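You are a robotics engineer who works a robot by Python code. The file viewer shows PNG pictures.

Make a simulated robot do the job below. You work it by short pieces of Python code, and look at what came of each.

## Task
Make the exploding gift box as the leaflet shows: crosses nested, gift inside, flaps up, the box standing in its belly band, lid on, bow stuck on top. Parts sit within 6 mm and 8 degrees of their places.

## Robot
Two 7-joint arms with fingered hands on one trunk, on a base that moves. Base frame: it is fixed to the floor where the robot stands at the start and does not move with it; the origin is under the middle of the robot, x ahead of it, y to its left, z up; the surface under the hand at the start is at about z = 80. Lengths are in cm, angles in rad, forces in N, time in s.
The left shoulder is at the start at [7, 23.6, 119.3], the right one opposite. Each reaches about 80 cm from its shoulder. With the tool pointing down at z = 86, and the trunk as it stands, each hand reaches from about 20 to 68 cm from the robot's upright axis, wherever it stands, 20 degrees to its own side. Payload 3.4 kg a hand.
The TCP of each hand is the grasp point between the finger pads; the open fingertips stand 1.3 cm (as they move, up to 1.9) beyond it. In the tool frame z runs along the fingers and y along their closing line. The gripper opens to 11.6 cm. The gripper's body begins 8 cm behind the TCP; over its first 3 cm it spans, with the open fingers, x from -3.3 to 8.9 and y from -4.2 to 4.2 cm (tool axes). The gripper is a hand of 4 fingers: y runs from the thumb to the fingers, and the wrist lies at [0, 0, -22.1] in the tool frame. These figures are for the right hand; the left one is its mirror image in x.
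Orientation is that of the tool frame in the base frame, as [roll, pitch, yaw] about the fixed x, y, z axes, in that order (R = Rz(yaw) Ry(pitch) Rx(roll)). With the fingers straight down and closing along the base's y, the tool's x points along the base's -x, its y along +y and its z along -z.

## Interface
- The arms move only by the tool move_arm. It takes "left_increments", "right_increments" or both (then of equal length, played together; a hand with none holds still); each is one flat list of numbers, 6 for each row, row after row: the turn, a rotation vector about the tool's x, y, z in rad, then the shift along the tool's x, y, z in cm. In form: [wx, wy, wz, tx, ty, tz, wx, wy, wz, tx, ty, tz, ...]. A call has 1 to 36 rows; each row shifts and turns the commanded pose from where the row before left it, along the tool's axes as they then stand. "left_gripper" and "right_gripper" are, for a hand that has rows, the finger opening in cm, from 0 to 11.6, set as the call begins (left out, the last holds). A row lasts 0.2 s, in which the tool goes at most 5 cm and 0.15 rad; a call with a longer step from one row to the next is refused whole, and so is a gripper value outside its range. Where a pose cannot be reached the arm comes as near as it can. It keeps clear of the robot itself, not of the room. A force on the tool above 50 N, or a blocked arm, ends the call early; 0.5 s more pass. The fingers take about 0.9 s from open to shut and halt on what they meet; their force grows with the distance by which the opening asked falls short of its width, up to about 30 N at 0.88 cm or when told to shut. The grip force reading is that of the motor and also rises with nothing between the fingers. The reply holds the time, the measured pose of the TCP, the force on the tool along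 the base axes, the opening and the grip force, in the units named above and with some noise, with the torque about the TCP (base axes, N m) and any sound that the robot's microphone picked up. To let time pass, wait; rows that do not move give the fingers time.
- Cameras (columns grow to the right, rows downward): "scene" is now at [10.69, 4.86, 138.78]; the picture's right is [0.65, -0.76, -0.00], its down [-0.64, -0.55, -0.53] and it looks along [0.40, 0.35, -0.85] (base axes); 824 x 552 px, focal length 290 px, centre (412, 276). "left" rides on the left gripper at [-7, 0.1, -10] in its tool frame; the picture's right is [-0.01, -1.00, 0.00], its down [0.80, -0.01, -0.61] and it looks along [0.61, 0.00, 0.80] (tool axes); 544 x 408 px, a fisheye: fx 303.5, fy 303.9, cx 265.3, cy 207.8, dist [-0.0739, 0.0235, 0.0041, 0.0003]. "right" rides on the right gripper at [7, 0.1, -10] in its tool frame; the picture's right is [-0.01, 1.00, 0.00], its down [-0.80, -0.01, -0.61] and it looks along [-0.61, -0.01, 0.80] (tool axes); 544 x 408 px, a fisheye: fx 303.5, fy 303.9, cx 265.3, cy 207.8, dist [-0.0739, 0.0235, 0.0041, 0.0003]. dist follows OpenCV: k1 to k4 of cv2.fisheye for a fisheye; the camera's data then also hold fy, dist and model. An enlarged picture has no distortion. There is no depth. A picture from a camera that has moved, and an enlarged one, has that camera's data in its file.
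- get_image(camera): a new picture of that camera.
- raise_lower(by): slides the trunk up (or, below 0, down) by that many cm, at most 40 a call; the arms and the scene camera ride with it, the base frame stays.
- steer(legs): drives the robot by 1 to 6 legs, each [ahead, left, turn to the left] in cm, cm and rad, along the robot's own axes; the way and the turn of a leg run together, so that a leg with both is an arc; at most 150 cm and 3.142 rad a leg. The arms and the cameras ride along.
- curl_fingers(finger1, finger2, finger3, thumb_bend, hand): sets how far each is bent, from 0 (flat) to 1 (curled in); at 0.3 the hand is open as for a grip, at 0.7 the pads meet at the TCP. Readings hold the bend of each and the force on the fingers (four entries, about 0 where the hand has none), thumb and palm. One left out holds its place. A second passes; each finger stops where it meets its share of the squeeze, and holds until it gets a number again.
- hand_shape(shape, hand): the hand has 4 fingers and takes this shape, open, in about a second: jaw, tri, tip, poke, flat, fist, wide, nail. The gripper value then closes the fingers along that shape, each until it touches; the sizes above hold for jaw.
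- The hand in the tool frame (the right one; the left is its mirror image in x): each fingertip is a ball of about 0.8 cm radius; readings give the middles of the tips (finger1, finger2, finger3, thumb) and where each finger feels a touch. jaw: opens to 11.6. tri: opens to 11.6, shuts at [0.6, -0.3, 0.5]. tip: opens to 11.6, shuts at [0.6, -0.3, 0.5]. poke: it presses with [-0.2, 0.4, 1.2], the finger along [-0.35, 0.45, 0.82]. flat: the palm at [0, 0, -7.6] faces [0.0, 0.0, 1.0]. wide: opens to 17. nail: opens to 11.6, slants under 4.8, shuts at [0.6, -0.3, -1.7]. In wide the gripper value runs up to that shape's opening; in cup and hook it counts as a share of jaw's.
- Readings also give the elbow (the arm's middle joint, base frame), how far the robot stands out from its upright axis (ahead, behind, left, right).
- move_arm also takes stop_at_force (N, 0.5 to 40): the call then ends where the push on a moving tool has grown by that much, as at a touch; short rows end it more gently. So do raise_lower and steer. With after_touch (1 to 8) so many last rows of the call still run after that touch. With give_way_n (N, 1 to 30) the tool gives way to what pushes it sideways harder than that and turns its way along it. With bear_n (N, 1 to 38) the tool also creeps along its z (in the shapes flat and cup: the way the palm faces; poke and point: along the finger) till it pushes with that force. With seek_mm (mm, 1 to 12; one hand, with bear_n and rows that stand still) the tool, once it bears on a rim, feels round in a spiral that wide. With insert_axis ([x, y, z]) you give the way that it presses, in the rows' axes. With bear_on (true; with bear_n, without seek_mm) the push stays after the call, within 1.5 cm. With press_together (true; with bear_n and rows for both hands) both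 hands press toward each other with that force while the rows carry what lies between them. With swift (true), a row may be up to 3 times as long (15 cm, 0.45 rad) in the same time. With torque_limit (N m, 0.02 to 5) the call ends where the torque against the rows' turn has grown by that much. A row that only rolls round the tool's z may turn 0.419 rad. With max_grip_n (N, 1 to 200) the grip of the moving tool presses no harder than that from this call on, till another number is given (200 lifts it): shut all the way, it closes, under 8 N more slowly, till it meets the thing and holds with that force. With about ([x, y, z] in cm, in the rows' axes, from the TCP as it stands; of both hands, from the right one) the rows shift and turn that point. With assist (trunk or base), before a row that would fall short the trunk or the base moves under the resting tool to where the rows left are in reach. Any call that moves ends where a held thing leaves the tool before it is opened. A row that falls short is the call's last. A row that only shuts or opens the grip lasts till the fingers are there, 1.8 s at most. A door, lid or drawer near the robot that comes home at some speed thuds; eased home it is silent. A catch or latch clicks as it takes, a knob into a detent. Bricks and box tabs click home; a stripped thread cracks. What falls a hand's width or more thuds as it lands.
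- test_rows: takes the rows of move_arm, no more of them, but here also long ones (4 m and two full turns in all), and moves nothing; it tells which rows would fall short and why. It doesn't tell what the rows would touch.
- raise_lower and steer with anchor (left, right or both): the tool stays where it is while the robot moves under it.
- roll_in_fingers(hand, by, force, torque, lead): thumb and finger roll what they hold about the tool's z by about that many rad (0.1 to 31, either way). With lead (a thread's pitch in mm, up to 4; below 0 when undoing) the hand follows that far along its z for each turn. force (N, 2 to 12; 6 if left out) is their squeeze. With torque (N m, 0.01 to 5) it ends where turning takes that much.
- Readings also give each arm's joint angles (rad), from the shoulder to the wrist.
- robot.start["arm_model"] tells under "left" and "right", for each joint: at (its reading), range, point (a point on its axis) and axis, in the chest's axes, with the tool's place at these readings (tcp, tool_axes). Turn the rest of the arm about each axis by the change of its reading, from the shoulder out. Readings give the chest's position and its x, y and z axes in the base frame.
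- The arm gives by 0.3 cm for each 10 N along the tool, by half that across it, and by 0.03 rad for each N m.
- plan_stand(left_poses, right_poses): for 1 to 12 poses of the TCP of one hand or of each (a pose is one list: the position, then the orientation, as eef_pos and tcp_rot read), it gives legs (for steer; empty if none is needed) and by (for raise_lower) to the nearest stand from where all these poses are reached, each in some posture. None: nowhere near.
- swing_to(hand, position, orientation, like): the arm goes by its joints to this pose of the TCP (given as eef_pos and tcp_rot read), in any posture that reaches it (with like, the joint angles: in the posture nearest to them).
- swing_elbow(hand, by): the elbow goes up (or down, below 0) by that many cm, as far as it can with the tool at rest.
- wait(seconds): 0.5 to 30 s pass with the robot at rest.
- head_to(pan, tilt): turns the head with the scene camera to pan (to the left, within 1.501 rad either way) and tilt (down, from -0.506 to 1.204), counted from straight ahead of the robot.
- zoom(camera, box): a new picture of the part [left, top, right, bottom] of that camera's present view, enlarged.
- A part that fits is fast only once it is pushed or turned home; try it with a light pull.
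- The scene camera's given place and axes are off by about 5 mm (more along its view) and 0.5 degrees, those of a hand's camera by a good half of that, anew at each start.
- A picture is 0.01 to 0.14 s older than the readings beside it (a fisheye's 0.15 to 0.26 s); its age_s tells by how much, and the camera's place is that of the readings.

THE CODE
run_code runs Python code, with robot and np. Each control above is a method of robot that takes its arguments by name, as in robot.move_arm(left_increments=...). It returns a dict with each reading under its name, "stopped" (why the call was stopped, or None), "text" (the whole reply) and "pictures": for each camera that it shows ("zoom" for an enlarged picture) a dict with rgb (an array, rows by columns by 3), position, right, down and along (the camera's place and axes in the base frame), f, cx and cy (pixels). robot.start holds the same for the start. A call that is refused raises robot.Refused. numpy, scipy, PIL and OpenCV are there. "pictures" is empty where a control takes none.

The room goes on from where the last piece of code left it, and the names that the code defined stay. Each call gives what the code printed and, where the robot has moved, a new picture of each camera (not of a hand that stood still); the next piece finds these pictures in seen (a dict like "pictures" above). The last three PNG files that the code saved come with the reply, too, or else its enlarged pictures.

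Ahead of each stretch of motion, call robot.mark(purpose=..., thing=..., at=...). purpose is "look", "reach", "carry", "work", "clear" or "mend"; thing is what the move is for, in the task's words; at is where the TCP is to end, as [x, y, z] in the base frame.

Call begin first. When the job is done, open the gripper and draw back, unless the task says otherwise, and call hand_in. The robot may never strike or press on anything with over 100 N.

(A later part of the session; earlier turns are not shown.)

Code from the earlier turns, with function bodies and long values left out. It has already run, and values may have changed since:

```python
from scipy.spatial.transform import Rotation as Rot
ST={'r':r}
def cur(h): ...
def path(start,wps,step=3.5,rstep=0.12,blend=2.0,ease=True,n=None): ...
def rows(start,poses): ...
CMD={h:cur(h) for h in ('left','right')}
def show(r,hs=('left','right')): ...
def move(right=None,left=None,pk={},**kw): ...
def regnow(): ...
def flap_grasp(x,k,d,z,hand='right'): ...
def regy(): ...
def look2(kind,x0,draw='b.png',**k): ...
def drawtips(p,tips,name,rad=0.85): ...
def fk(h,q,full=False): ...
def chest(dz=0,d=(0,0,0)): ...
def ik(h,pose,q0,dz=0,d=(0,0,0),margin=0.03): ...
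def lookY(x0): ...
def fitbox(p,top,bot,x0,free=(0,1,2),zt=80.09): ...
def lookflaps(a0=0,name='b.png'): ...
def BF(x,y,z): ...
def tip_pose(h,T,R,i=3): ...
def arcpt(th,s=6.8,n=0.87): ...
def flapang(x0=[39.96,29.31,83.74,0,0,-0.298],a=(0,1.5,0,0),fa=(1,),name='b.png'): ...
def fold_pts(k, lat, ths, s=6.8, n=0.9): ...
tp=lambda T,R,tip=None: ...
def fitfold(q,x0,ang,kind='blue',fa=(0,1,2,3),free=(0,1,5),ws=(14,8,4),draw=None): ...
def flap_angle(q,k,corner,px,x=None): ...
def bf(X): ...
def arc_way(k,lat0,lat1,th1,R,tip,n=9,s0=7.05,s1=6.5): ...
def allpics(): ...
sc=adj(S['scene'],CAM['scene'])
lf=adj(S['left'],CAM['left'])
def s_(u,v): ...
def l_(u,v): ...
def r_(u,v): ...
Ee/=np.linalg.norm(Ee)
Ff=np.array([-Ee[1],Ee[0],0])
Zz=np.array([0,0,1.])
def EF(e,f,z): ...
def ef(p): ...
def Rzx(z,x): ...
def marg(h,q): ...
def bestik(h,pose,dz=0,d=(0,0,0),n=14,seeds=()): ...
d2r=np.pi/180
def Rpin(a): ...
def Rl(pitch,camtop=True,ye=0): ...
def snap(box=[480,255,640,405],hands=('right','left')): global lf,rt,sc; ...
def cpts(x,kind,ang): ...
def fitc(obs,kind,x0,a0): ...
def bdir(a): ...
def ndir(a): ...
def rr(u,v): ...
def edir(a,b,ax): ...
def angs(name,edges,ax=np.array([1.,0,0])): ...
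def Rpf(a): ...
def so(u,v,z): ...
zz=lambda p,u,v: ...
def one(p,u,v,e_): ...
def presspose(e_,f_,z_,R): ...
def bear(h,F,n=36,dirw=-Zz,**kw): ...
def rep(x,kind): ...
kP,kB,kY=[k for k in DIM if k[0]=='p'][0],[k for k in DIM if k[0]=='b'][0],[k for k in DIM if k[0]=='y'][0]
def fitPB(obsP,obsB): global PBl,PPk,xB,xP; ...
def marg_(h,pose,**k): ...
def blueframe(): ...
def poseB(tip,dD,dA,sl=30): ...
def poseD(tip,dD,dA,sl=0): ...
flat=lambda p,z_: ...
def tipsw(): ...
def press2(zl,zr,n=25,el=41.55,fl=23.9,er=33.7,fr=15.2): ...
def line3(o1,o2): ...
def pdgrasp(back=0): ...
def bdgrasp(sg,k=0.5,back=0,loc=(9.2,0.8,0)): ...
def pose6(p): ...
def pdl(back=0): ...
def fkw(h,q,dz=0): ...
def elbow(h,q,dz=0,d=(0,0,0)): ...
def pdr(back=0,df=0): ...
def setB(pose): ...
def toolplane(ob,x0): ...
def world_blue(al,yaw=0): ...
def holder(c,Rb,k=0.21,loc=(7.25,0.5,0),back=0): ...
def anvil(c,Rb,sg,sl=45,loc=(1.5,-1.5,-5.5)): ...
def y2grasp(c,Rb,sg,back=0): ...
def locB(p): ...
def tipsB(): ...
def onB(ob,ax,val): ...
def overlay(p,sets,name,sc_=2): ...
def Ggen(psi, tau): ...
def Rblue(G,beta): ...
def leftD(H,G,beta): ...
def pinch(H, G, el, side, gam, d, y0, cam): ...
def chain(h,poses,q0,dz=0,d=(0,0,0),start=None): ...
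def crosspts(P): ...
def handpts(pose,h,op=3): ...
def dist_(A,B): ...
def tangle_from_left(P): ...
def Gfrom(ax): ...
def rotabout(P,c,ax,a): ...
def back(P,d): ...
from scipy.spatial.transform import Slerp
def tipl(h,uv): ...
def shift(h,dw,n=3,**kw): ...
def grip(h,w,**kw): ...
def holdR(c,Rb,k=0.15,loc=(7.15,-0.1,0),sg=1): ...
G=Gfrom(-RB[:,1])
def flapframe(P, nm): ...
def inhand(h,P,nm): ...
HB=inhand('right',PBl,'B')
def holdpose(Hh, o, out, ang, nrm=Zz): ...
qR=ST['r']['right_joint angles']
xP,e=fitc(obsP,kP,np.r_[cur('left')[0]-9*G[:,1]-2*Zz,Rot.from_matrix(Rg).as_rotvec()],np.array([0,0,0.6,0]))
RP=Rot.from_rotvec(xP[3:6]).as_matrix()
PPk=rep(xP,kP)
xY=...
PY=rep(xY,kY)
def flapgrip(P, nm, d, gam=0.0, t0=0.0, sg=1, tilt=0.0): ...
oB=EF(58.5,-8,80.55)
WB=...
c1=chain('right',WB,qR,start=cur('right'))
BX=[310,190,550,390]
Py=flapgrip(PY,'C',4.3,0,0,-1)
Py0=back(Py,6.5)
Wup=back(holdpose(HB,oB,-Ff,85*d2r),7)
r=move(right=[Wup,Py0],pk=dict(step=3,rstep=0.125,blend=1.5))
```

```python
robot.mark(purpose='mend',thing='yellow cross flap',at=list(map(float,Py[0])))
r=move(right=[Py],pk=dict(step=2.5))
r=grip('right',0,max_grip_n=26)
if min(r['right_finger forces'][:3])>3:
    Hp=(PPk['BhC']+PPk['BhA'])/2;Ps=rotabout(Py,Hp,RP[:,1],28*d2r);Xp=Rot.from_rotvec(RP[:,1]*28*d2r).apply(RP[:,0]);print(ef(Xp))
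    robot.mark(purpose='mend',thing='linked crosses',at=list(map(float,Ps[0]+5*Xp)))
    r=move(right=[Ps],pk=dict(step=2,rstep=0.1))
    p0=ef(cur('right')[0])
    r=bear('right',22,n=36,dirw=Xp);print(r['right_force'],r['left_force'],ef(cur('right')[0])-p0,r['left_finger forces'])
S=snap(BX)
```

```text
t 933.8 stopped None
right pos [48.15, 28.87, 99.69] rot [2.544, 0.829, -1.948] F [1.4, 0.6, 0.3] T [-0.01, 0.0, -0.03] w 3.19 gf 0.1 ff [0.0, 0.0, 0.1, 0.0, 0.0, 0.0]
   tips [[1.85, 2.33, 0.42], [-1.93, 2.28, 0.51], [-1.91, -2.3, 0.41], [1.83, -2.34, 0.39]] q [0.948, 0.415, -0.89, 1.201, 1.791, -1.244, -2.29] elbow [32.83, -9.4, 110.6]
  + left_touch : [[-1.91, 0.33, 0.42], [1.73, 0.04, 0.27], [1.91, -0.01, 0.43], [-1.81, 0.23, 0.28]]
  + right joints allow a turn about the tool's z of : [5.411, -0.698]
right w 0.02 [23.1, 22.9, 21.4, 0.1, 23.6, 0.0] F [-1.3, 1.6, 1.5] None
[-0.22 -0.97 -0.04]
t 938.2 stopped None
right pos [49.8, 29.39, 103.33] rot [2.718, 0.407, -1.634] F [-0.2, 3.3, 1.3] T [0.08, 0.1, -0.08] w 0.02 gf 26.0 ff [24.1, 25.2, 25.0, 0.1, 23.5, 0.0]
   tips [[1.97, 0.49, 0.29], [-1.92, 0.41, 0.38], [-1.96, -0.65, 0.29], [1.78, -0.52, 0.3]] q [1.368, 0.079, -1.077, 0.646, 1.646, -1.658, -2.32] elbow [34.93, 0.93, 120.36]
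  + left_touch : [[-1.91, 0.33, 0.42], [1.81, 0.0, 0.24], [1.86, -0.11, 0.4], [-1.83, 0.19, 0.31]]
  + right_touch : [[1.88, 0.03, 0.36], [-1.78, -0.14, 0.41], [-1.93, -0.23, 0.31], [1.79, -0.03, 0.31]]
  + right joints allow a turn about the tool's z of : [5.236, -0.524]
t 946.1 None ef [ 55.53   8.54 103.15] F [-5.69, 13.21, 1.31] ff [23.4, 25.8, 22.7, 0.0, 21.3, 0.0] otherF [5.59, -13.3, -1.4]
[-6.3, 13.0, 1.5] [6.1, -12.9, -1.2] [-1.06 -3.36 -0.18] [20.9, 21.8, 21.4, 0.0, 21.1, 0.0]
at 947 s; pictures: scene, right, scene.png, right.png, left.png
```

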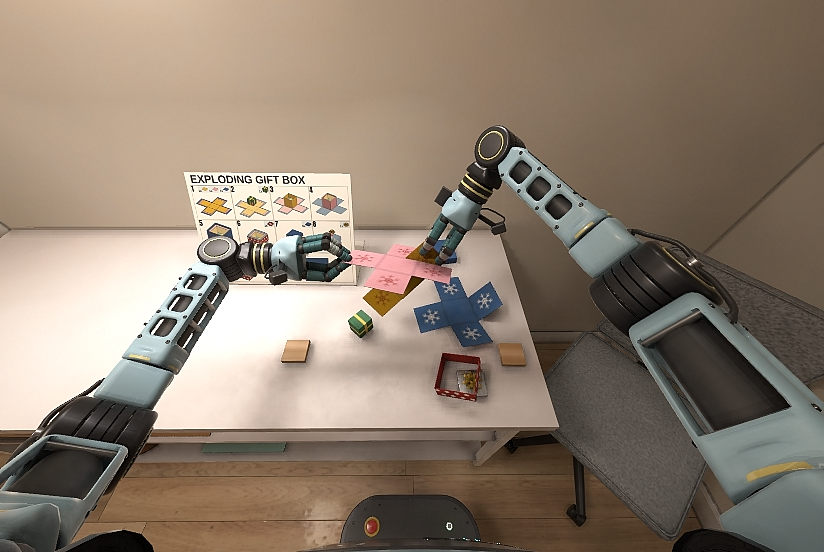

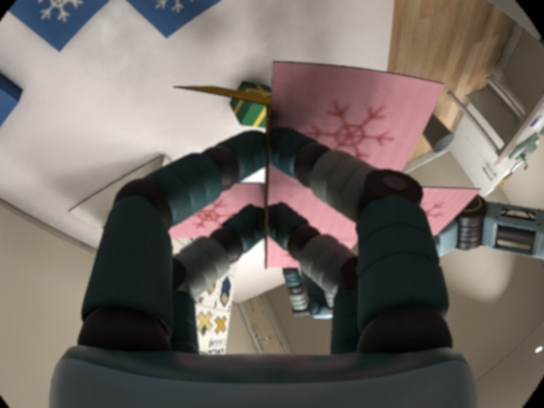

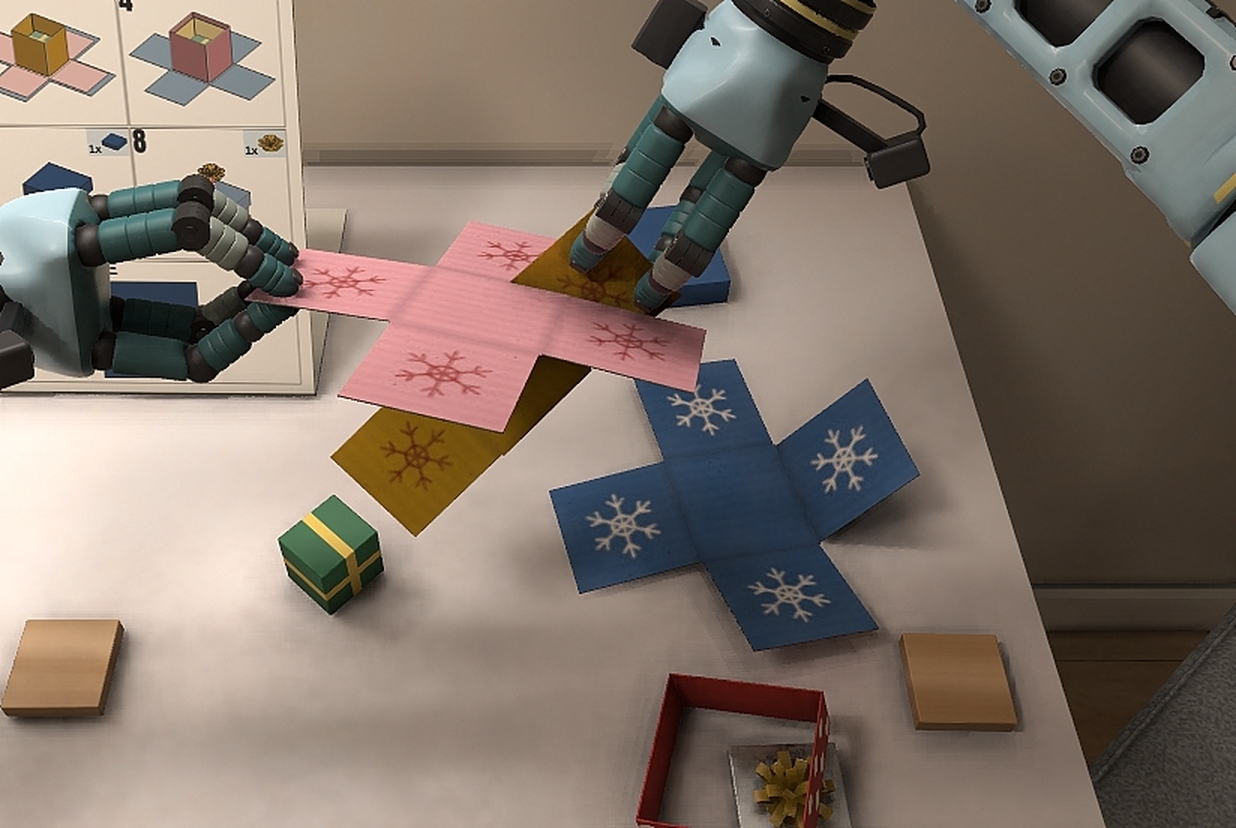

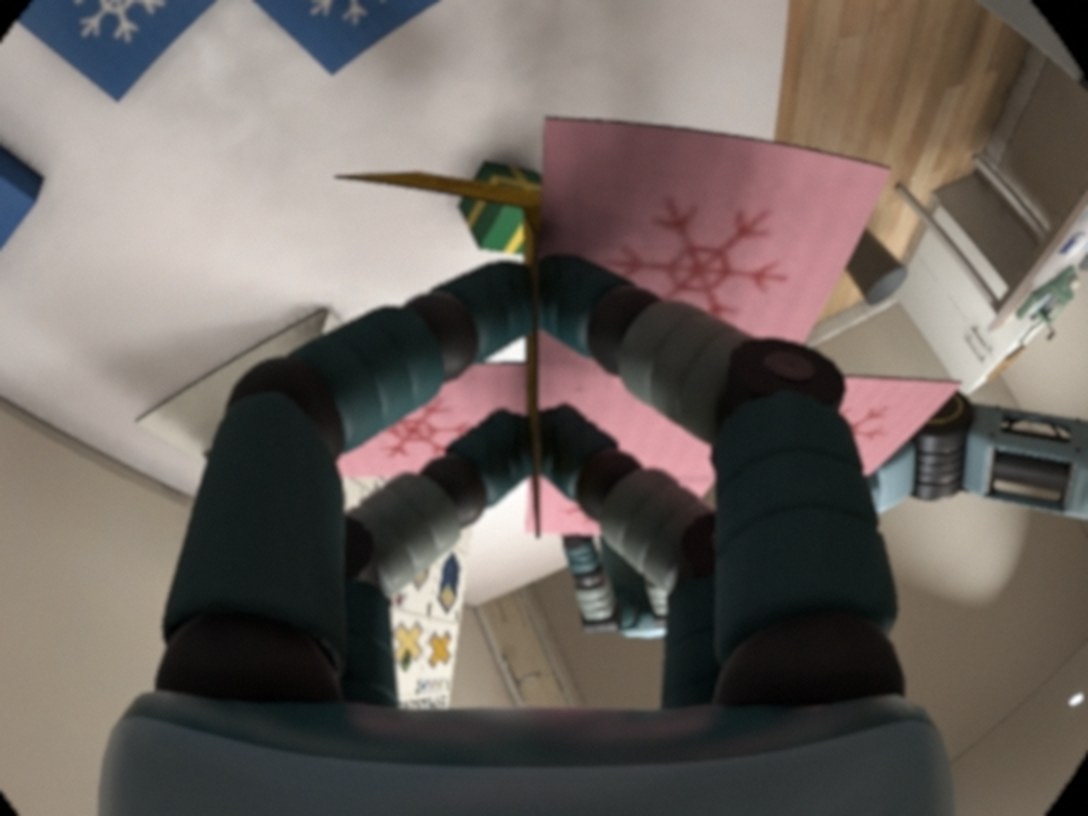

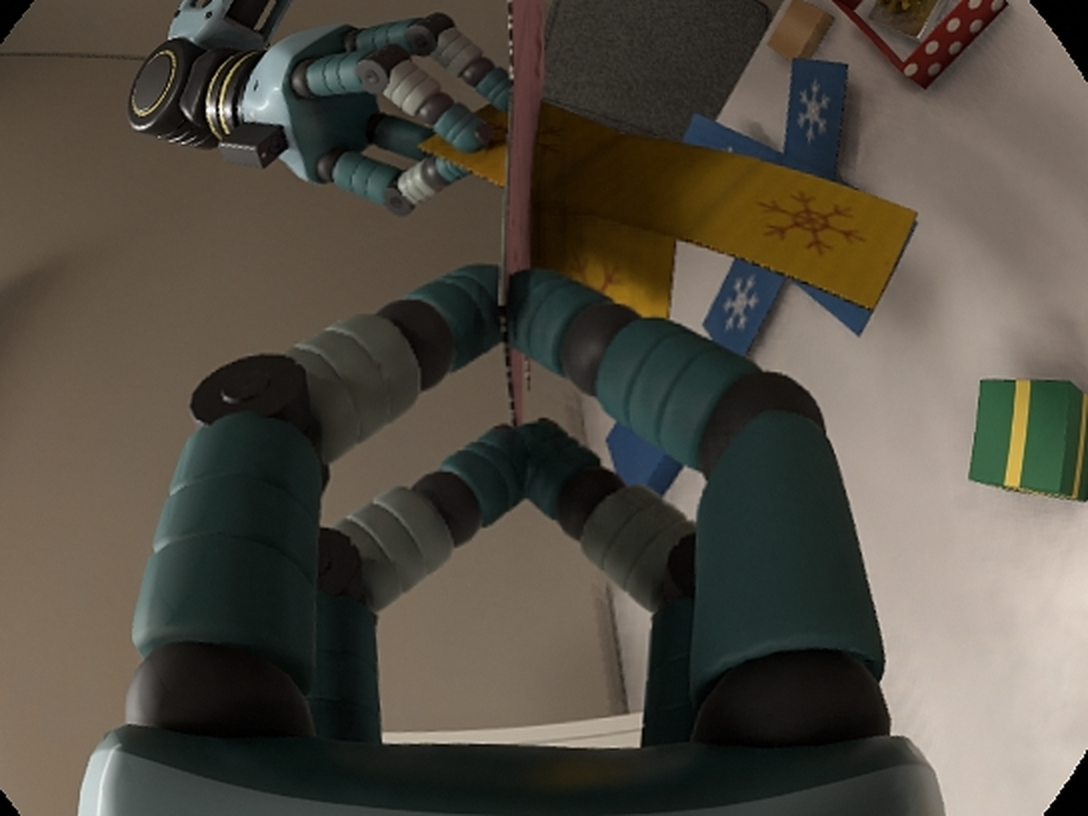

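```python
obsP={'BtA':[s_(248,298)],'BhA':[s_(389,321)],'BhC':[s_(434,267)],'AtB':[s_(338,396)],'AtD':[s_(504,432),r_(960,382)],'CtB':[s_(471,222)],'DhA':[s_(541,354)],'DtA':[s_(695,391),r_(890,168)],'DtC':[s_(706,330),r_(546,117)]}
xP,e=fitc(obsP,kP,xP[:6],np.array([0,0,0.,0]));print(np.abs(e).max(1));RP=Rot.from_rotvec(xP[3:6]).as_matrix();PPk=rep(xP,kP)
obsY={'CtB':[l_(419,147),r_(538,537)],'CtD':[s_(680,295)],'AtB':[s_(330,457),l_(875,310)],'AtD':[s_(416,536),l_(917,212)],'AhB':[l_(678,239)],'AhD':[s_(503,455)],'DtC':[r_(336,177)]}
xY,e=fitc(obsY,kY,xY[:6],xY[6:]);print(np.abs(e).max(1));PY=rep(xY,kY);RY=Rot.from_rotvec(xY[3:6]).as_matrix()
print({k:(RP.T@(PY[k]-xP[:3])).round(2).tolist() for k in ('ChB','ChD','CtB','CtD','AtB','AtD','BtC','DtC')})
print('left on P_B',inhand('left',PPk,'B'));HY=inhand('right',PY,'C');print('right on Y2',HY)
print([(HY[0]+HY[1]@np.array([s,0,0.4])).round(2) for s in (1.9,-1.9)],[(RP.T@(cur('right')[0]+cur('right')[1]@np.array([s,0,0.4])-xP[:3])).round(2) for s in (1.9,-1.9)])
overlay(sc,[(PY,'lime'),(PPk,'magenta')],'a.png')
```

```text
[0.07 0.1  0.03 0.02 0.03 0.04 0.   0.08 0.07 0.07 0.06 0.11]
pink c [ 53.03  15.35 102.77] n [-0.37  0.14 -0.92] D [-0.26 -0.97 -0.04] ang DABC [ 2.  2.  4. -1.]
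   {'DhC': [55.2, 11.1, 101.2], 'DhA': [49.0, 12.6, 104.0], 'BhC': [57.1, 18.0, 101.6], 'BhA': [50.8, 19.6, 104.3], 'DtC': [53.3, 4.3, 100.7], 'DtA': [47.0, 5.8, 103.4], 'CtD': [61.7, 9.6, 98.5], 'CtB': [63.5, 16.4, 98.8]}
[0.02 0.02 0.12 0.2  0.18 0.35 0.08 0.17 0.24 0.11]
yellow c [53.67 14.54 97.42] n [ 0.82  0.05 -0.57] D [-0.38 -0.69 -0.61] ang DABC [ 75.   2.  64. -21.]
   {'DhC': [53.7, 10.1, 97.2], 'DhA': [51.2, 14.6, 93.8], 'BhC': [56.2, 14.5, 101.1], 'BhA': [53.6, 19.0, 97.7], 'DtC': [58.2, 9.3, 92.7], 'DtA': [55.6, 13.7, 89.3], 'CtD': [54.4, 5.7, 101.9], 'CtB': [56.8, 10.0, 105.7]}
{'ChB': [0.21, -3.72, 0.24], 'ChD': [5.11, -4.04, 4.0], 'CtB': [4.1, -3.43, -4.82], 'CtD': [9.01, -3.75, -1.05], 'AtB': [-7.06, 0.15, 10.03], 'AtD': [-2.15, -0.16, 13.79], 'BtC': [-3.48, -8.98, -0.17], 'DtC': [4.98, -9.95, 6.5]}
left on P_B (array([ 6.94, -0.59,  0.19]), array([[ 0.39, -0.01, -0.92],
       [ 0.92, -0.04,  0.39],
       [-0.04, -1.  , -0.01]]))
right on Y2 (array([ 5.44, -0.09, -0.04]), array([[ 0.27,  0.05, -0.96],
       [ 0.96, -0.02,  0.26],
       [-0.  , -1.  , -0.05]]))
[array([ 5.56,  1.85, -0.07]), array([ 4.55, -1.81, -0.06])] [array([ 7.52, -3.65, -1.15]), array([ 4.  , -3.53, -2.58])]
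at 947 s; pictures: a.png
```

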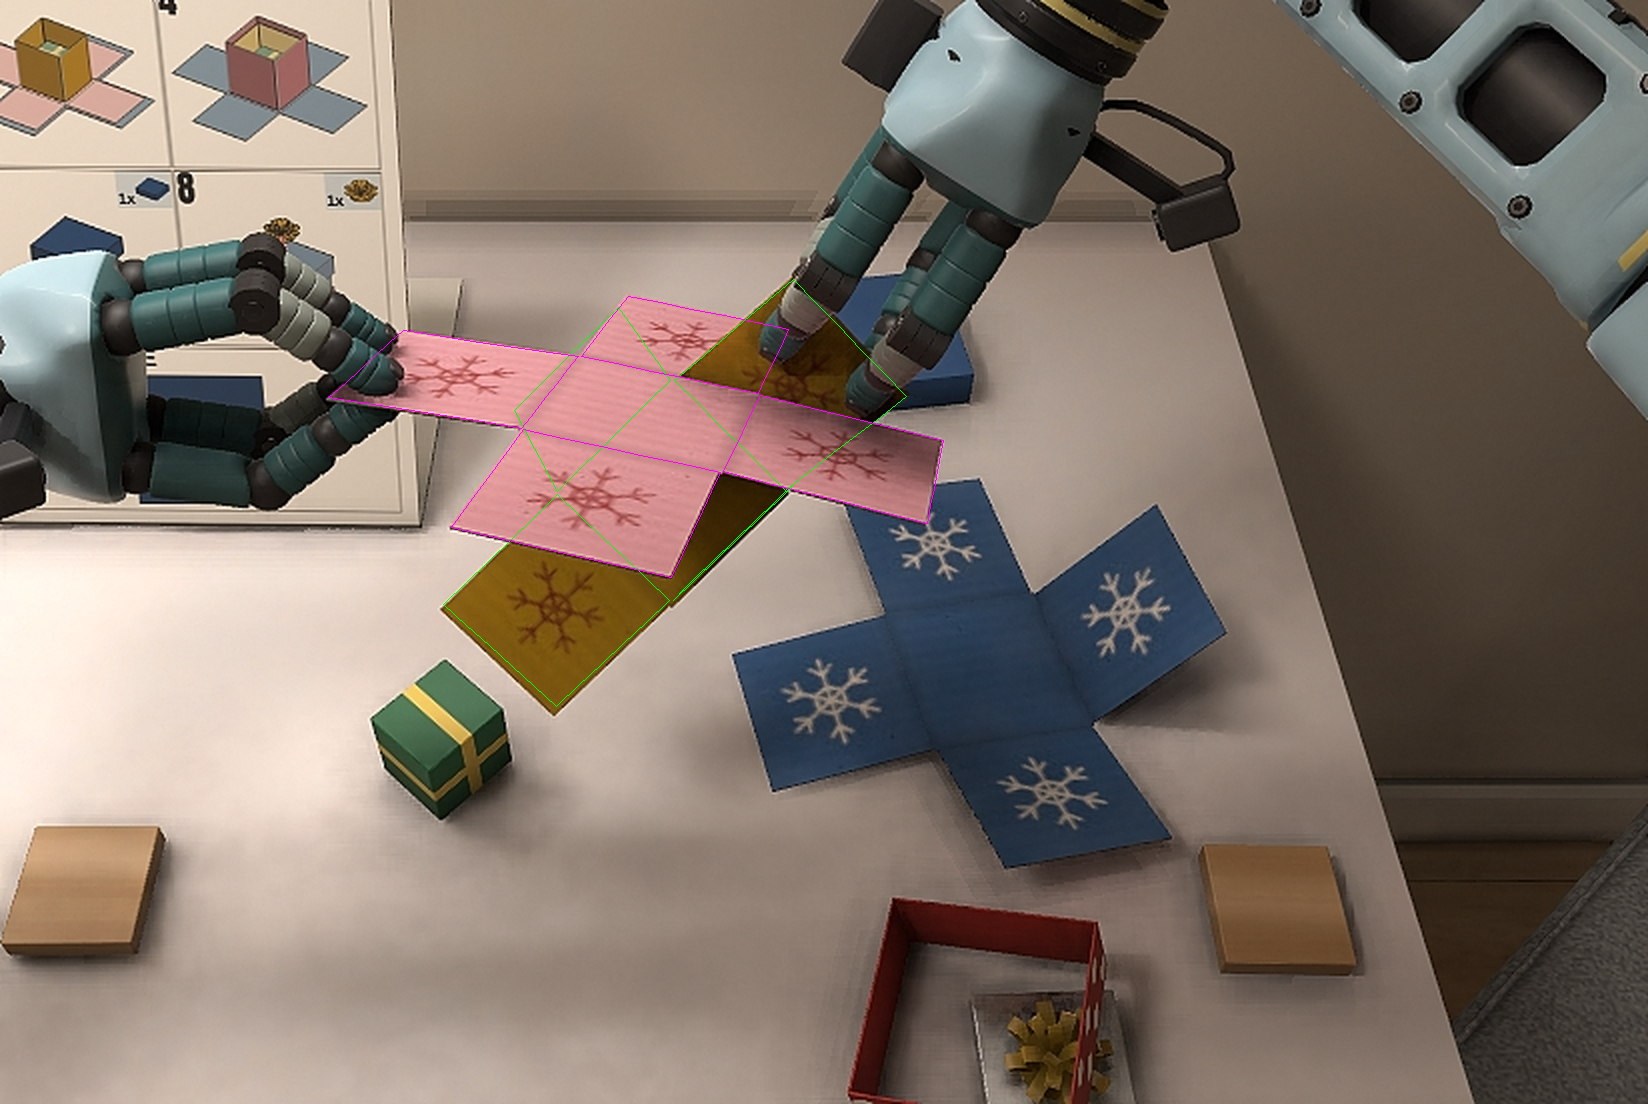

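```python
PA=flapgrip(PPk,'A',1.9,0.2,0,-1);o,F=flapframe(PPk,'A');print('t in pink',(RP.T@F[:,1]).round(2),'turn',[np.linalg.norm(Rot.from_matrix(cur('left')[1].T@flapgrip(PPk,'A',1.9,0.2,0,s)[1]).as_rotvec()).round(2) for s in (1,-1)],ef(PA[0]),ef(PA[1][:,2]))
def mixR(A,B,t): return Slerp([0,1],Rot.from_matrix([A,B]))(t).as_matrix()
L0=cur('left');PA0=back(PA,7.5)
Wl=[(L0[0]-2.2*RP[:,0]+1.0*RP[:,1],mixR(L0[1],PA[1],0.1)),(xP[:3]+RP@np.array([-8.5,9.5,0]),mixR(L0[1],PA[1],0.6)),PA0,PA]
T0=np.r_[crosspts(PPk),crosspts(PY)];Tw=(T0,np.zeros(len(T0)));hr=handpts(cur('right'),'right',0)
pl=path(L0,Wl,step=3.2,blend=1.2);print(len(pl),[(round(dist_(Tw,handpts(a,'left',2.8)),1),round(dist_(hr,handpts(a,'left',2.8)),0)) for a in pl])
qL=ST['r']['left_joint angles'];qR=ST['r']['right_joint angles']
# turned-over pose: pink inner side up, A to the robot
HPA=(F.T@(PA[0]-o),F.T@PA[1])
ro=25*d2r;nrm=np.cos(ro)*Zz+np.sin(ro)*Ff
outA=-Ee*np.cos(0.25)+Ff*np.sin(0.25)
PT=holdpose(HPA,EF(46,13,97),outA,5*d2r,nrm)
rv=Rot.from_matrix(PA[1].T@PT[1]).as_rotvec();print(rv.round(2),np.linalg.norm(rv))
PTm=(0.5*(PA[0]+PT[0])+2*Zz,mixR(PA[1],PT[1],0.5))
print(*chain('left',Wl+[PTm,PT],qL,start=L0),sep='\n')
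```

```text
t in pink [-1. -0.  0.] turn [np.float64(3.11), np.float64(0.97)] [ 48.1   16.58 104.88] [ 0.83 -0.41 -0.36]
12 [(1.2, 14.0), (1.4, 15.0), (1.5, 15.0), (1.6, 15.0), (3.3, 15.0), (1.8, 14.0), (1.4, 13.0), (1.6, 13.0), (1.4, 11.0), (1.3, 9.0), (1.4, 7.0), (1.5, 6.0)]
[0.43 0.52 2.59] 2.6794017560950776
(0.79, 0.0, [0.44, 0.67, -0.32, 1.43, 2.08, -1.19, -1.05])
(0.18, 0.0, [-0.14, 0.75, -0.03, 2.33, 1.22, -0.76, -0.21])
(0.03, 4.3, [-0.42, -0.37, -0.36, 2.48, 0.03, -1.04, -0.5])
(0.12, 0.0, [-0.26, -0.28, -0.35, 2.36, 0.01, -1.03, -0.35])
(0.25, 0.0, [-0.12, 0.03, -0.77, 2.26, -0.72, -1.13, -0.83])
(0.56, 0.0, [0.02, 0.29, -1.09, 1.95, -1.28, -1.11, -1.33])
at 947 s; pictures: none, as the robot has not moved
```

```python
R0=cur('right');L0=cur('left')
def carryT(s):
    Q=Rot.from_rotvec(G[:,0]*s*28*d2r).as_matrix();c=xP[:3];return lambda P:(c+Q@(P[0]-c)+s*(5*Ee-3*Zz-1*Ff),Q@P[1])
Wl=[(xP[:3]+RP@np.array([-6,4.6,0]),mixR(L0[1],PA[1],0.5)),PA]
pl0=path(L0,Wl,step=2.0,rstep=0.12,blend=2);n=len(pl0);ss=np.sin(np.linspace(0,1,n+1)[1:]*np.pi/2)
pl=[carryT(s)(p) for s,p in zip(ss,pl0)];pr=[carryT(s)(R0) for s in ss]
print(n,[(round(dist_(Tw,handpts(a,'left',2.8)),1),round(dist_(hr,handpts(a,'left',2.8)),0)) for a in pl0])
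print(ef(pr[-1][1][:,2]),ef(R0[1][:,2]))
print(*chain('left',pl[1::2]+[pl[-1]],qL,start=L0),sep='\n');print(*chain('right',pr[2::3],qR,start=R0),sep='\n')
PT=holdpose(HPA,EF(48,12,97),outA,5*d2r,nrm);rv=Rot.from_matrix(pl[-1][1].T@PT[1]).as_rotvec();print(rv.round(2))
print(*chain('left',[PT],chain('left',pl,qL,start=L0)[-1][2],start=pl[-1]),sep='\n')
```

```text
10 [(1.3, 12.0), (1.3, 12.0), (1.2, 11.0), (1.4, 10.0), (1.4, 10.0), (1.2, 9.0), (1.3, 8.0), (1.0, 7.0), (1.3, 6.0), (1.5, 6.0)]
[-0.07  0.84 -0.54] [-0.24  0.49 -0.84]
(0.92, 0.0, [0.53, 0.67, -0.44, 1.55, 1.87, -1.08, -0.88])
(0.67, 0.0, [0.51, 0.72, -0.5, 1.84, 1.44, -0.93, -0.51])
(0.49, 0.0, [0.47, 0.64, -0.55, 2.03, 0.88, -0.98, -0.18])
(0.4, 0.0, [0.4, 0.49, -0.66, 2.11, 0.34, -1.08, 0.03])
(0.39, 0.0, [0.37, 0.41, -0.73, 2.12, 0.07, -1.12, 0.1])
(0.39, 0.0, [0.37, 0.41, -0.73, 2.12, 0.07, -1.12, 0.1])
(0.46, 0.0, [1.19, 0.27, -0.96, 0.8, 1.72, -1.54, -2.4])
(0.46, 0.0, [1.12, 0.26, -0.88, 0.71, 1.78, -1.46, -2.55])
(0.36, 0.0, [1.09, 0.24, -0.84, 0.62, 1.82, -1.43, -2.64])
[0.44 0.52 2.1 ]
(0.39, 0.0, [0.78, 0.35, -1.75, 1.89, -0.79, -1.62, -1.01])
at 947 s; pictures: none, as the robot has not moved
```

```python
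robot.mark(purpose='mend',thing='pink cross flap',at=list(map(float,pl[-1][0])))
r=grip('left',2.6)
CMD['left']=L0;CMD['right']=R0
r=robot.move_arm(left_increments=rows(L0,pl),right_increments=rows(R0,pr));ST['r']=r;show(r,('left','right'));CMD['left']=cur('left');CMD['right']=cur('right')
print('err',(cur('left')[0]-pl[-1][0]).round(2),(cur('right')[0]-pr[-1][0]).round(2))
r=grip('left',0,max_grip_n=26)
if min(r['left_finger forces'][:3])>3:
    r=grip('right',3.0)
    ro=5*d2r;nrm=np.cos(ro)*Zz+np.sin(ro)*Ff
    PT=holdpose(HPA,EF(48,12,97),outA,3*d2r,nrm)
    Rr=back(cur('right'),7);Rr2=(EF(53,-4,112),Rzx(EF(0.0,0.62,-0.78),EF(0,-0.78,-0.62)))
    robot.mark(purpose='mend',thing='linked crosses',at=list(map(float,PT[0])))
    pb=path(CMD['left'],[PT],rstep=0.135);pa=path(CMD['right'],[Rr,Rr2],n=8);pb=[CMD['left']]*3+pb;pa=pa+[pa[-1]]*(len(pb)-8)
    r=robot.move_arm(left_increments=rows(CMD['left'],pb),right_increments=rows(CMD['right'],pa));ST['r']=r;show(r,('left','right'));CMD['left']=cur('left');CMD['right']=cur('right')
S=snap(BX)
```

```text
left w 2.67 [0.0, 0.0, 0.0, 0.0, 0.0, 0.0] F [0.9, 0.7, -0.1] None
t 953.4 stopped None
left pos [45.06, 32.1, 102.14] rot [2.124, -0.392, 1.234] F [-0.3, 0.3, -0.4] T [0.01, 0.01, 0.04] w 2.74 gf 0.0 ff [0.1, 0.1, 0.0, 0.1, 0.0, 0.1]
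   tips [[-1.84, 2.09, 0.48], [1.91, 2.13, 0.41], [1.93, -2.07, 0.43], [-1.72, -2.08, 0.39]] q [0.475, 0.538, -0.845, 2.143, 0.112, -1.112, 0.251] elbow [3.73, 53.41, 103.39]
right pos [54.17, 25.84, 97.27] rot [2.513, 0.834, -1.934] F [-0.4, -0.5, -0.4] T [0.0, 0.0, -0.02] w 0.01 gf 25.8 ff [23.9, 26.0, 25.4, 0.0, 24.3, 0.0]
   tips [[1.96, 0.6, 0.38], [-1.9, 0.64, 0.53], [-1.91, -0.46, 0.24], [1.76, -0.47, 0.18]] q [1.087, 0.241, -0.82, 0.616, 1.81, -1.443, -2.653] elbow [34.01, -4.24, 113.47]
  + right_touch : [[1.93, 0.19, 0.32], [-1.88, 0.07, 0.41], [-1.89, 0.04, 0.3], [1.77, 0.11, 0.27]]
  + left joints allow a turn about the tool's z of : [4.887, -1.92]
  + right joints allow a turn about the tool's z of : [5.76, -0.349]
err [-0.34  0.45  0.09] [ 0.36 -0.47  0.07]
left w 0.65 [22.2, 23.4, 24.4, 0.1, 21.0, 0.0] F [0.2, -1.0, -0.7] None
right w 3.03 [0.0, 0.1, 0.1, 0.0, 0.1, 0.1] F [0.2, -0.2, -0.7] None
t 963.8 stopped None
left pos [39.78, 26.44, 96.94] rot [-1.621, -0.075, -1.291] F [0.3, 0.3, -0.5] T [-0.01, 0.01, -0.02] w 0.69 gf 26.4 ff [21.1, 24.1, 25.4, 0.0, 19.8, 0.0]
   tips [[-1.9, -0.05, 0.19], [1.96, 0.33, 0.31], [1.89, -0.69, 0.43], [-1.86, -1.1, 0.18]] q [0.998, 0.279, -1.965, 1.873, -0.614, -1.77, -1.19] elbow [14.51, 48.82, 108.77]
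right pos [51.43, 13.17, 111.95] rot [-3.136, 0.671, -1.242] F [0.2, -0.1, 0.1] T [0.01, 0.0, 0.03] w 3.02 gf 0.1 ff [0.0, 0.0, 0.0, 0.1, 0.1, 0.1]
   tips [[1.91, 2.31, 0.46], [-1.93, 2.32, 0.49], [-1.84, -2.29, 0.5], [1.88, -2.22, 0.41]] q [1.182, 0.752, -0.801, 1.429, 1.777, -1.641, -2.532] elbow [33.52, -17.8, 118.02]
  + left_touch : [[-1.79, -0.46, 0.26], [1.88, -0.24, 0.27], [1.75, -0.36, 0.28], [-1.92, -0.63, 0.2]]
  + left joints allow a turn about the tool's z of : [2.618, -4.712]
  + right joints allow a turn about the tool's z of : [5.585, -0.349]
at 965 s; pictures: scene, right, left, scene.png, right.png, left.png
```

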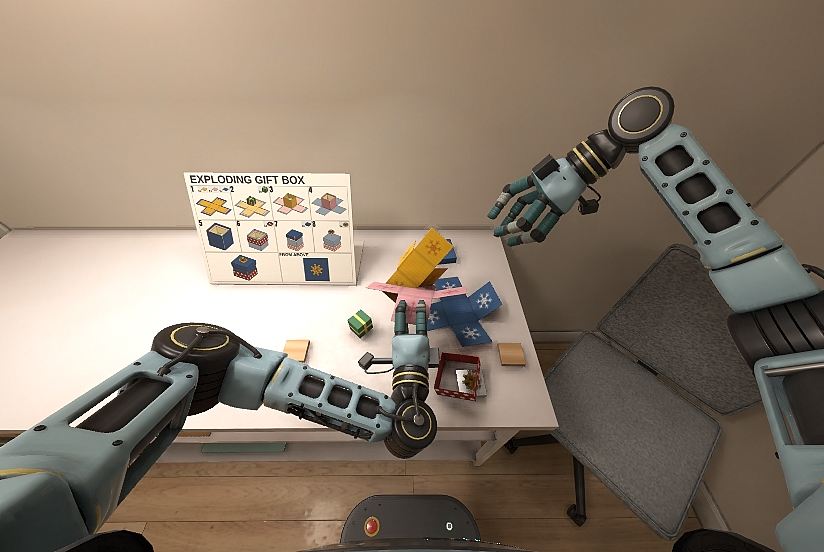

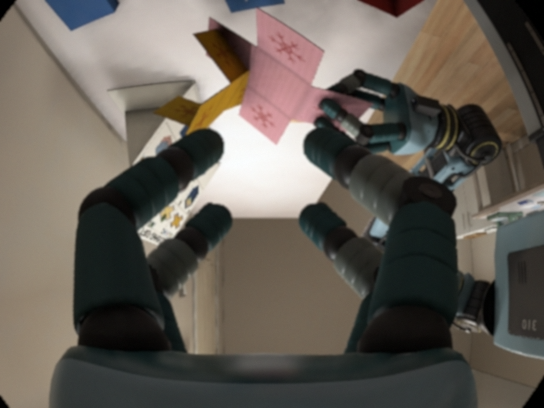

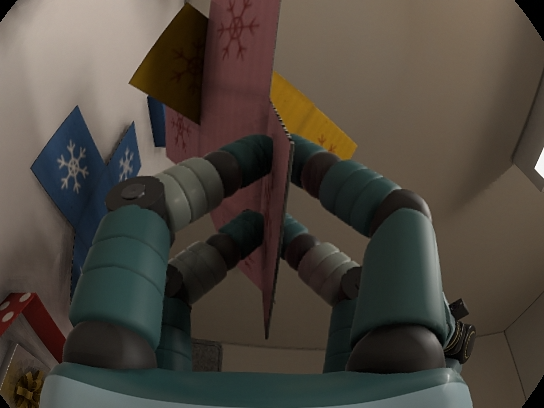

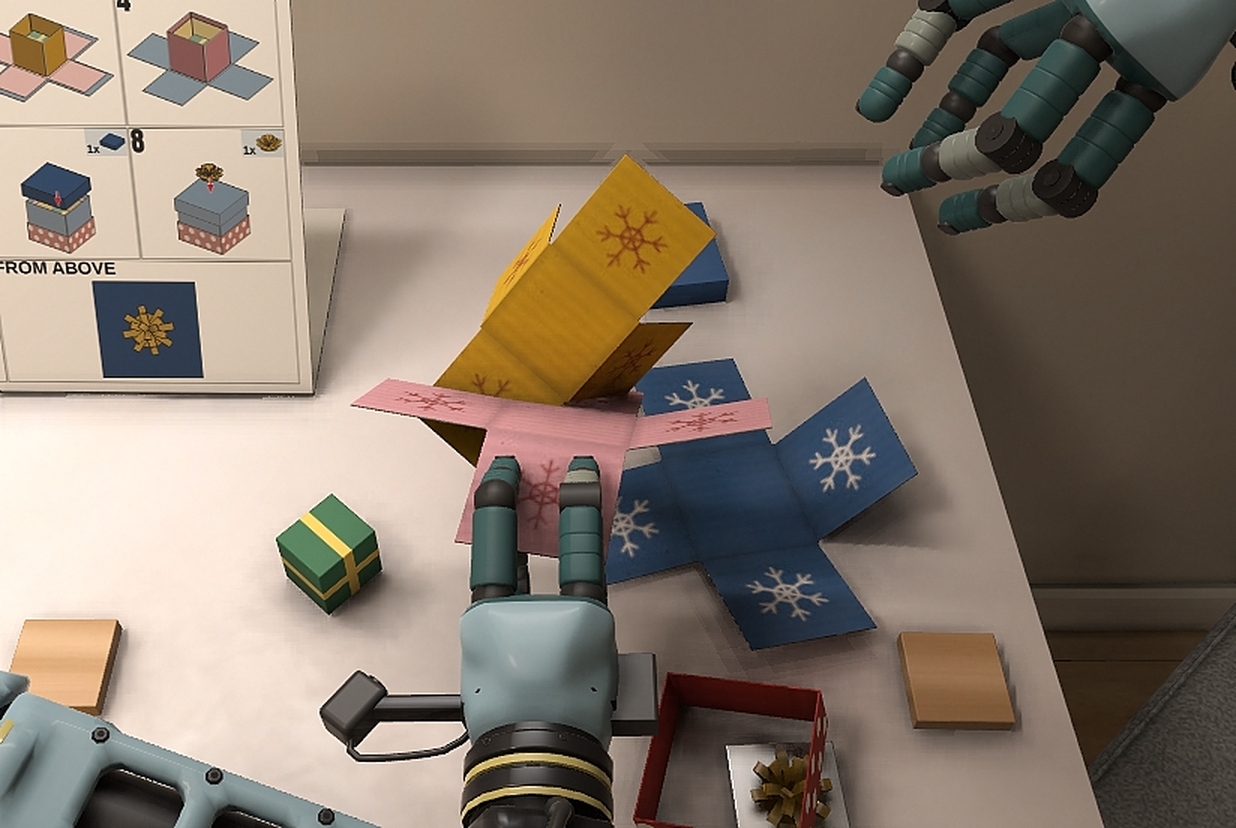

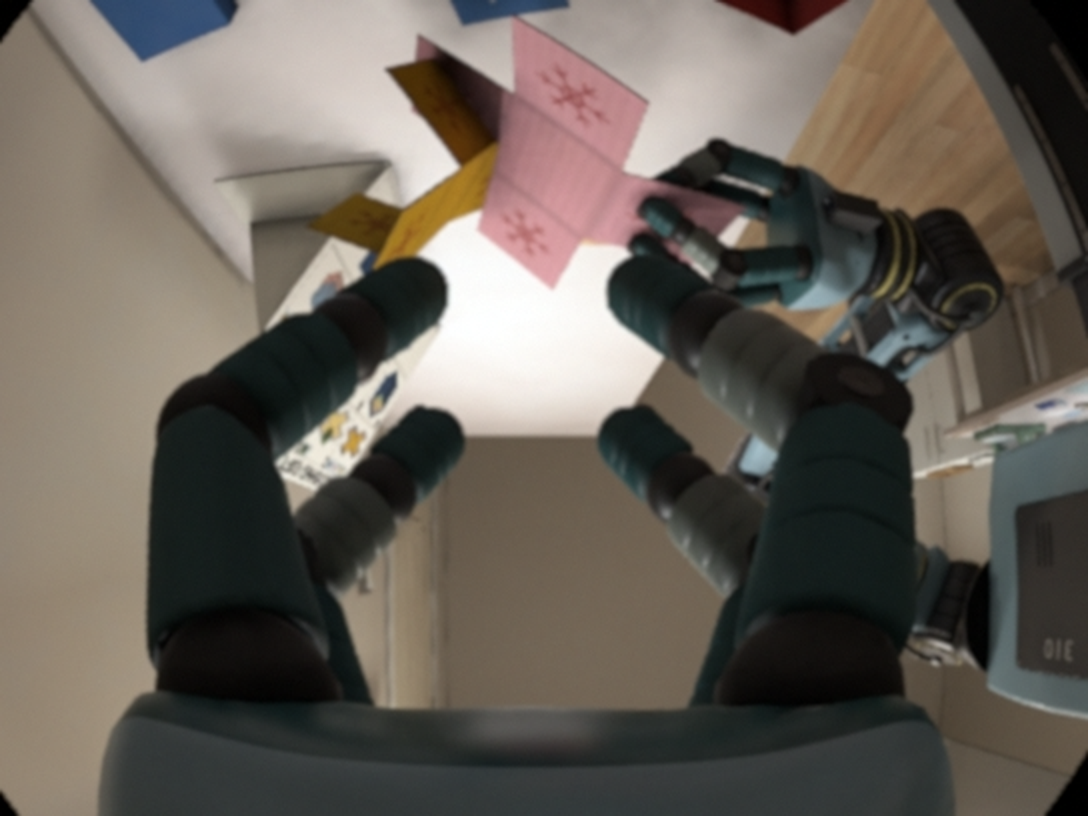

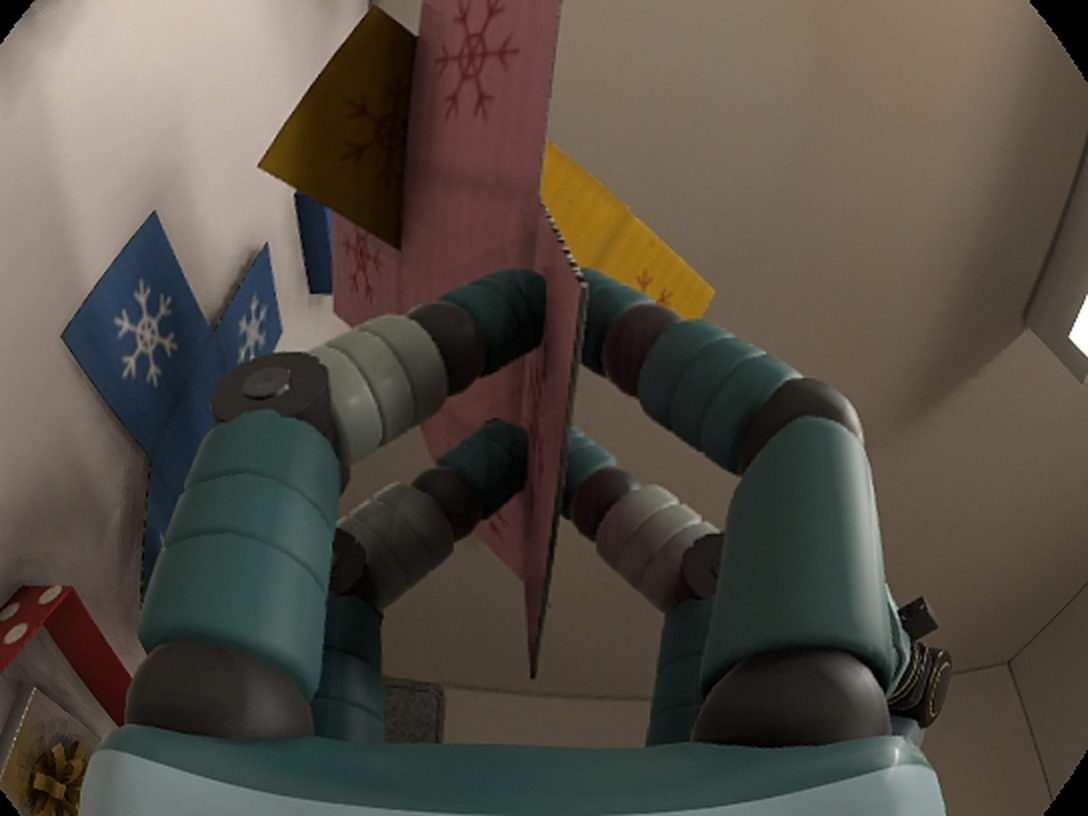

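```python
obsP={'DtA':[s_(350,405),r_(553,289)],'DtC':[s_(388,379),r_(479,227)],'DhA':[s_(486,428)],'AtD':[s_(455,541),l_(585,283)],'AtB':[l_(534,680)],'BtA':[s_(773,428),r_(648,101)],'BtC':[s_(767,397),r_(514,17)],'BhA':[s_(628,449),r_(623,172)],'CtB':[r_(419,35)]}
n0=Zz*np.cos(0.6)+Ee*np.sin(0.6);Rg=np.c_[Ff,np.cross(n0,Ff),n0]
xP,e=fitc(obsP,kP,np.r_[EF(52,11,95),Rot.from_matrix(Rg).as_rotvec()],np.array([0,-0.6,0.,0]));print(np.abs(e).max(1));RP=Rot.from_rotvec(xP[3:6]).as_matrix();PPk=rep(xP,kP)
obsY={'CtB':[l_(258,165)],'CtD':[l_(375,6)],'AtB':[s_(715,236)],'AtD':[s_(626,155),l_(715,293)],'AhB':[s_(640,323)],'AhD':[s_(552,242),r_(401,210)],'BtA':[s_(693,323),r_(386,68)],'DtA':[s_(560,204),r_(308,227)],'ChD':[s_(482,327),l_(549,142)]}
xY,e=fitc(obsY,kY,np.r_[xP[:3]+RP@np.array([0.7,-2.7,4.7]),Rot.from_matrix(RP@Rot.from_rotvec([0,-0.67,0]).as_matrix()@Rot.from_rotvec([np.pi/2-0.3,0,0]).as_matrix()).as_rotvec()],xY[6:]);print(np.abs(e).max(1));PY=rep(xY,kY);RY=Rot.from_rotvec(xY[3:6]).as_matrix()
print({k:(RP.T@(PY[k]-xP[:3])).round(2).tolist() for k in ('ChB','ChD','CtB','CtD','AtB','AtD','BtC','BtA','DtC')})
print('left on P_A',inhand('left',PPk,'A'))
overlay(sc,[(PY,'lime'),(PPk,'magenta')],'a.png');overlay(lf,[(PY,'lime'),(PPk,'magenta')],'b.png')
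```

```text
[0.11 0.06 0.13 0.16 0.03 0.23 0.06 0.01 0.01 0.17 0.09 0.09 0.04 0.09 0.06]
pink c [51.8  11.17 95.15] n [ 0.61 -0.13  0.78] D [ 0.21  0.98 -0.  ] ang DABC [ -0. -37.  18.  -2.]
   {'DhC': [55.2, 14.1, 93.0], 'DhA': [49.9, 15.3, 97.3], 'BhC': [53.7, 7.1, 93.0], 'BhA': [48.4, 8.2, 97.3], 'DtC': [56.7, 21.0, 92.9], 'DtA': [51.4, 22.2, 97.3], 'CtD': [60.6, 12.8, 88.3], 'CtB': [59.1, 6.0, 88.3]}
[0.16 0.06 0.21 0.16 0.12 0.04 0.2  2.74 0.11 0.04 0.04 0.28 0.11 1.15]
yellow c [57.16 11.36 96.83] n [ 0.81 -0.32 -0.5 ] D [0.54 0.73 0.41] ang DABC [74.  3. 69. -4.]
   {'DhC': [58.2, 15.6, 95.8], 'DhA': [59.6, 11.8, 100.5], 'BhC': [54.7, 10.9, 93.2], 'BhA': [56.1, 7.2, 97.9], 'DtC': [64.1, 14.8, 93.4], 'DtA': [65.5, 11.1, 98.2], 'CtD': [56.3, 19.5, 91.0], 'CtB': [52.9, 15.0, 88.4]}
{'ChB': [0.49, -3.54, 0.22], 'ChD': [5.62, -3.76, 3.67], 'CtB': [3.99, -4.43, -5.05], 'CtD': [9.12, -4.64, -1.6], 'AtB': [-6.47, -1.26, 10.71], 'AtD': [-1.33, -1.47, 14.16], 'BtC': [-2.4, -9.27, -0.15], 'BtA': [-5.74, -8.04, 4.9], 'DtC': [6.21, -9.83, 5.68]}
left on P_A (array([ 2.94,  0.08, -0.53]), array([[-0.16,  0.01, -0.99],
       [ 0.98,  0.08, -0.16],
       [ 0.08, -1.  , -0.03]]))
at 965 s; pictures: a.png, b.png
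```

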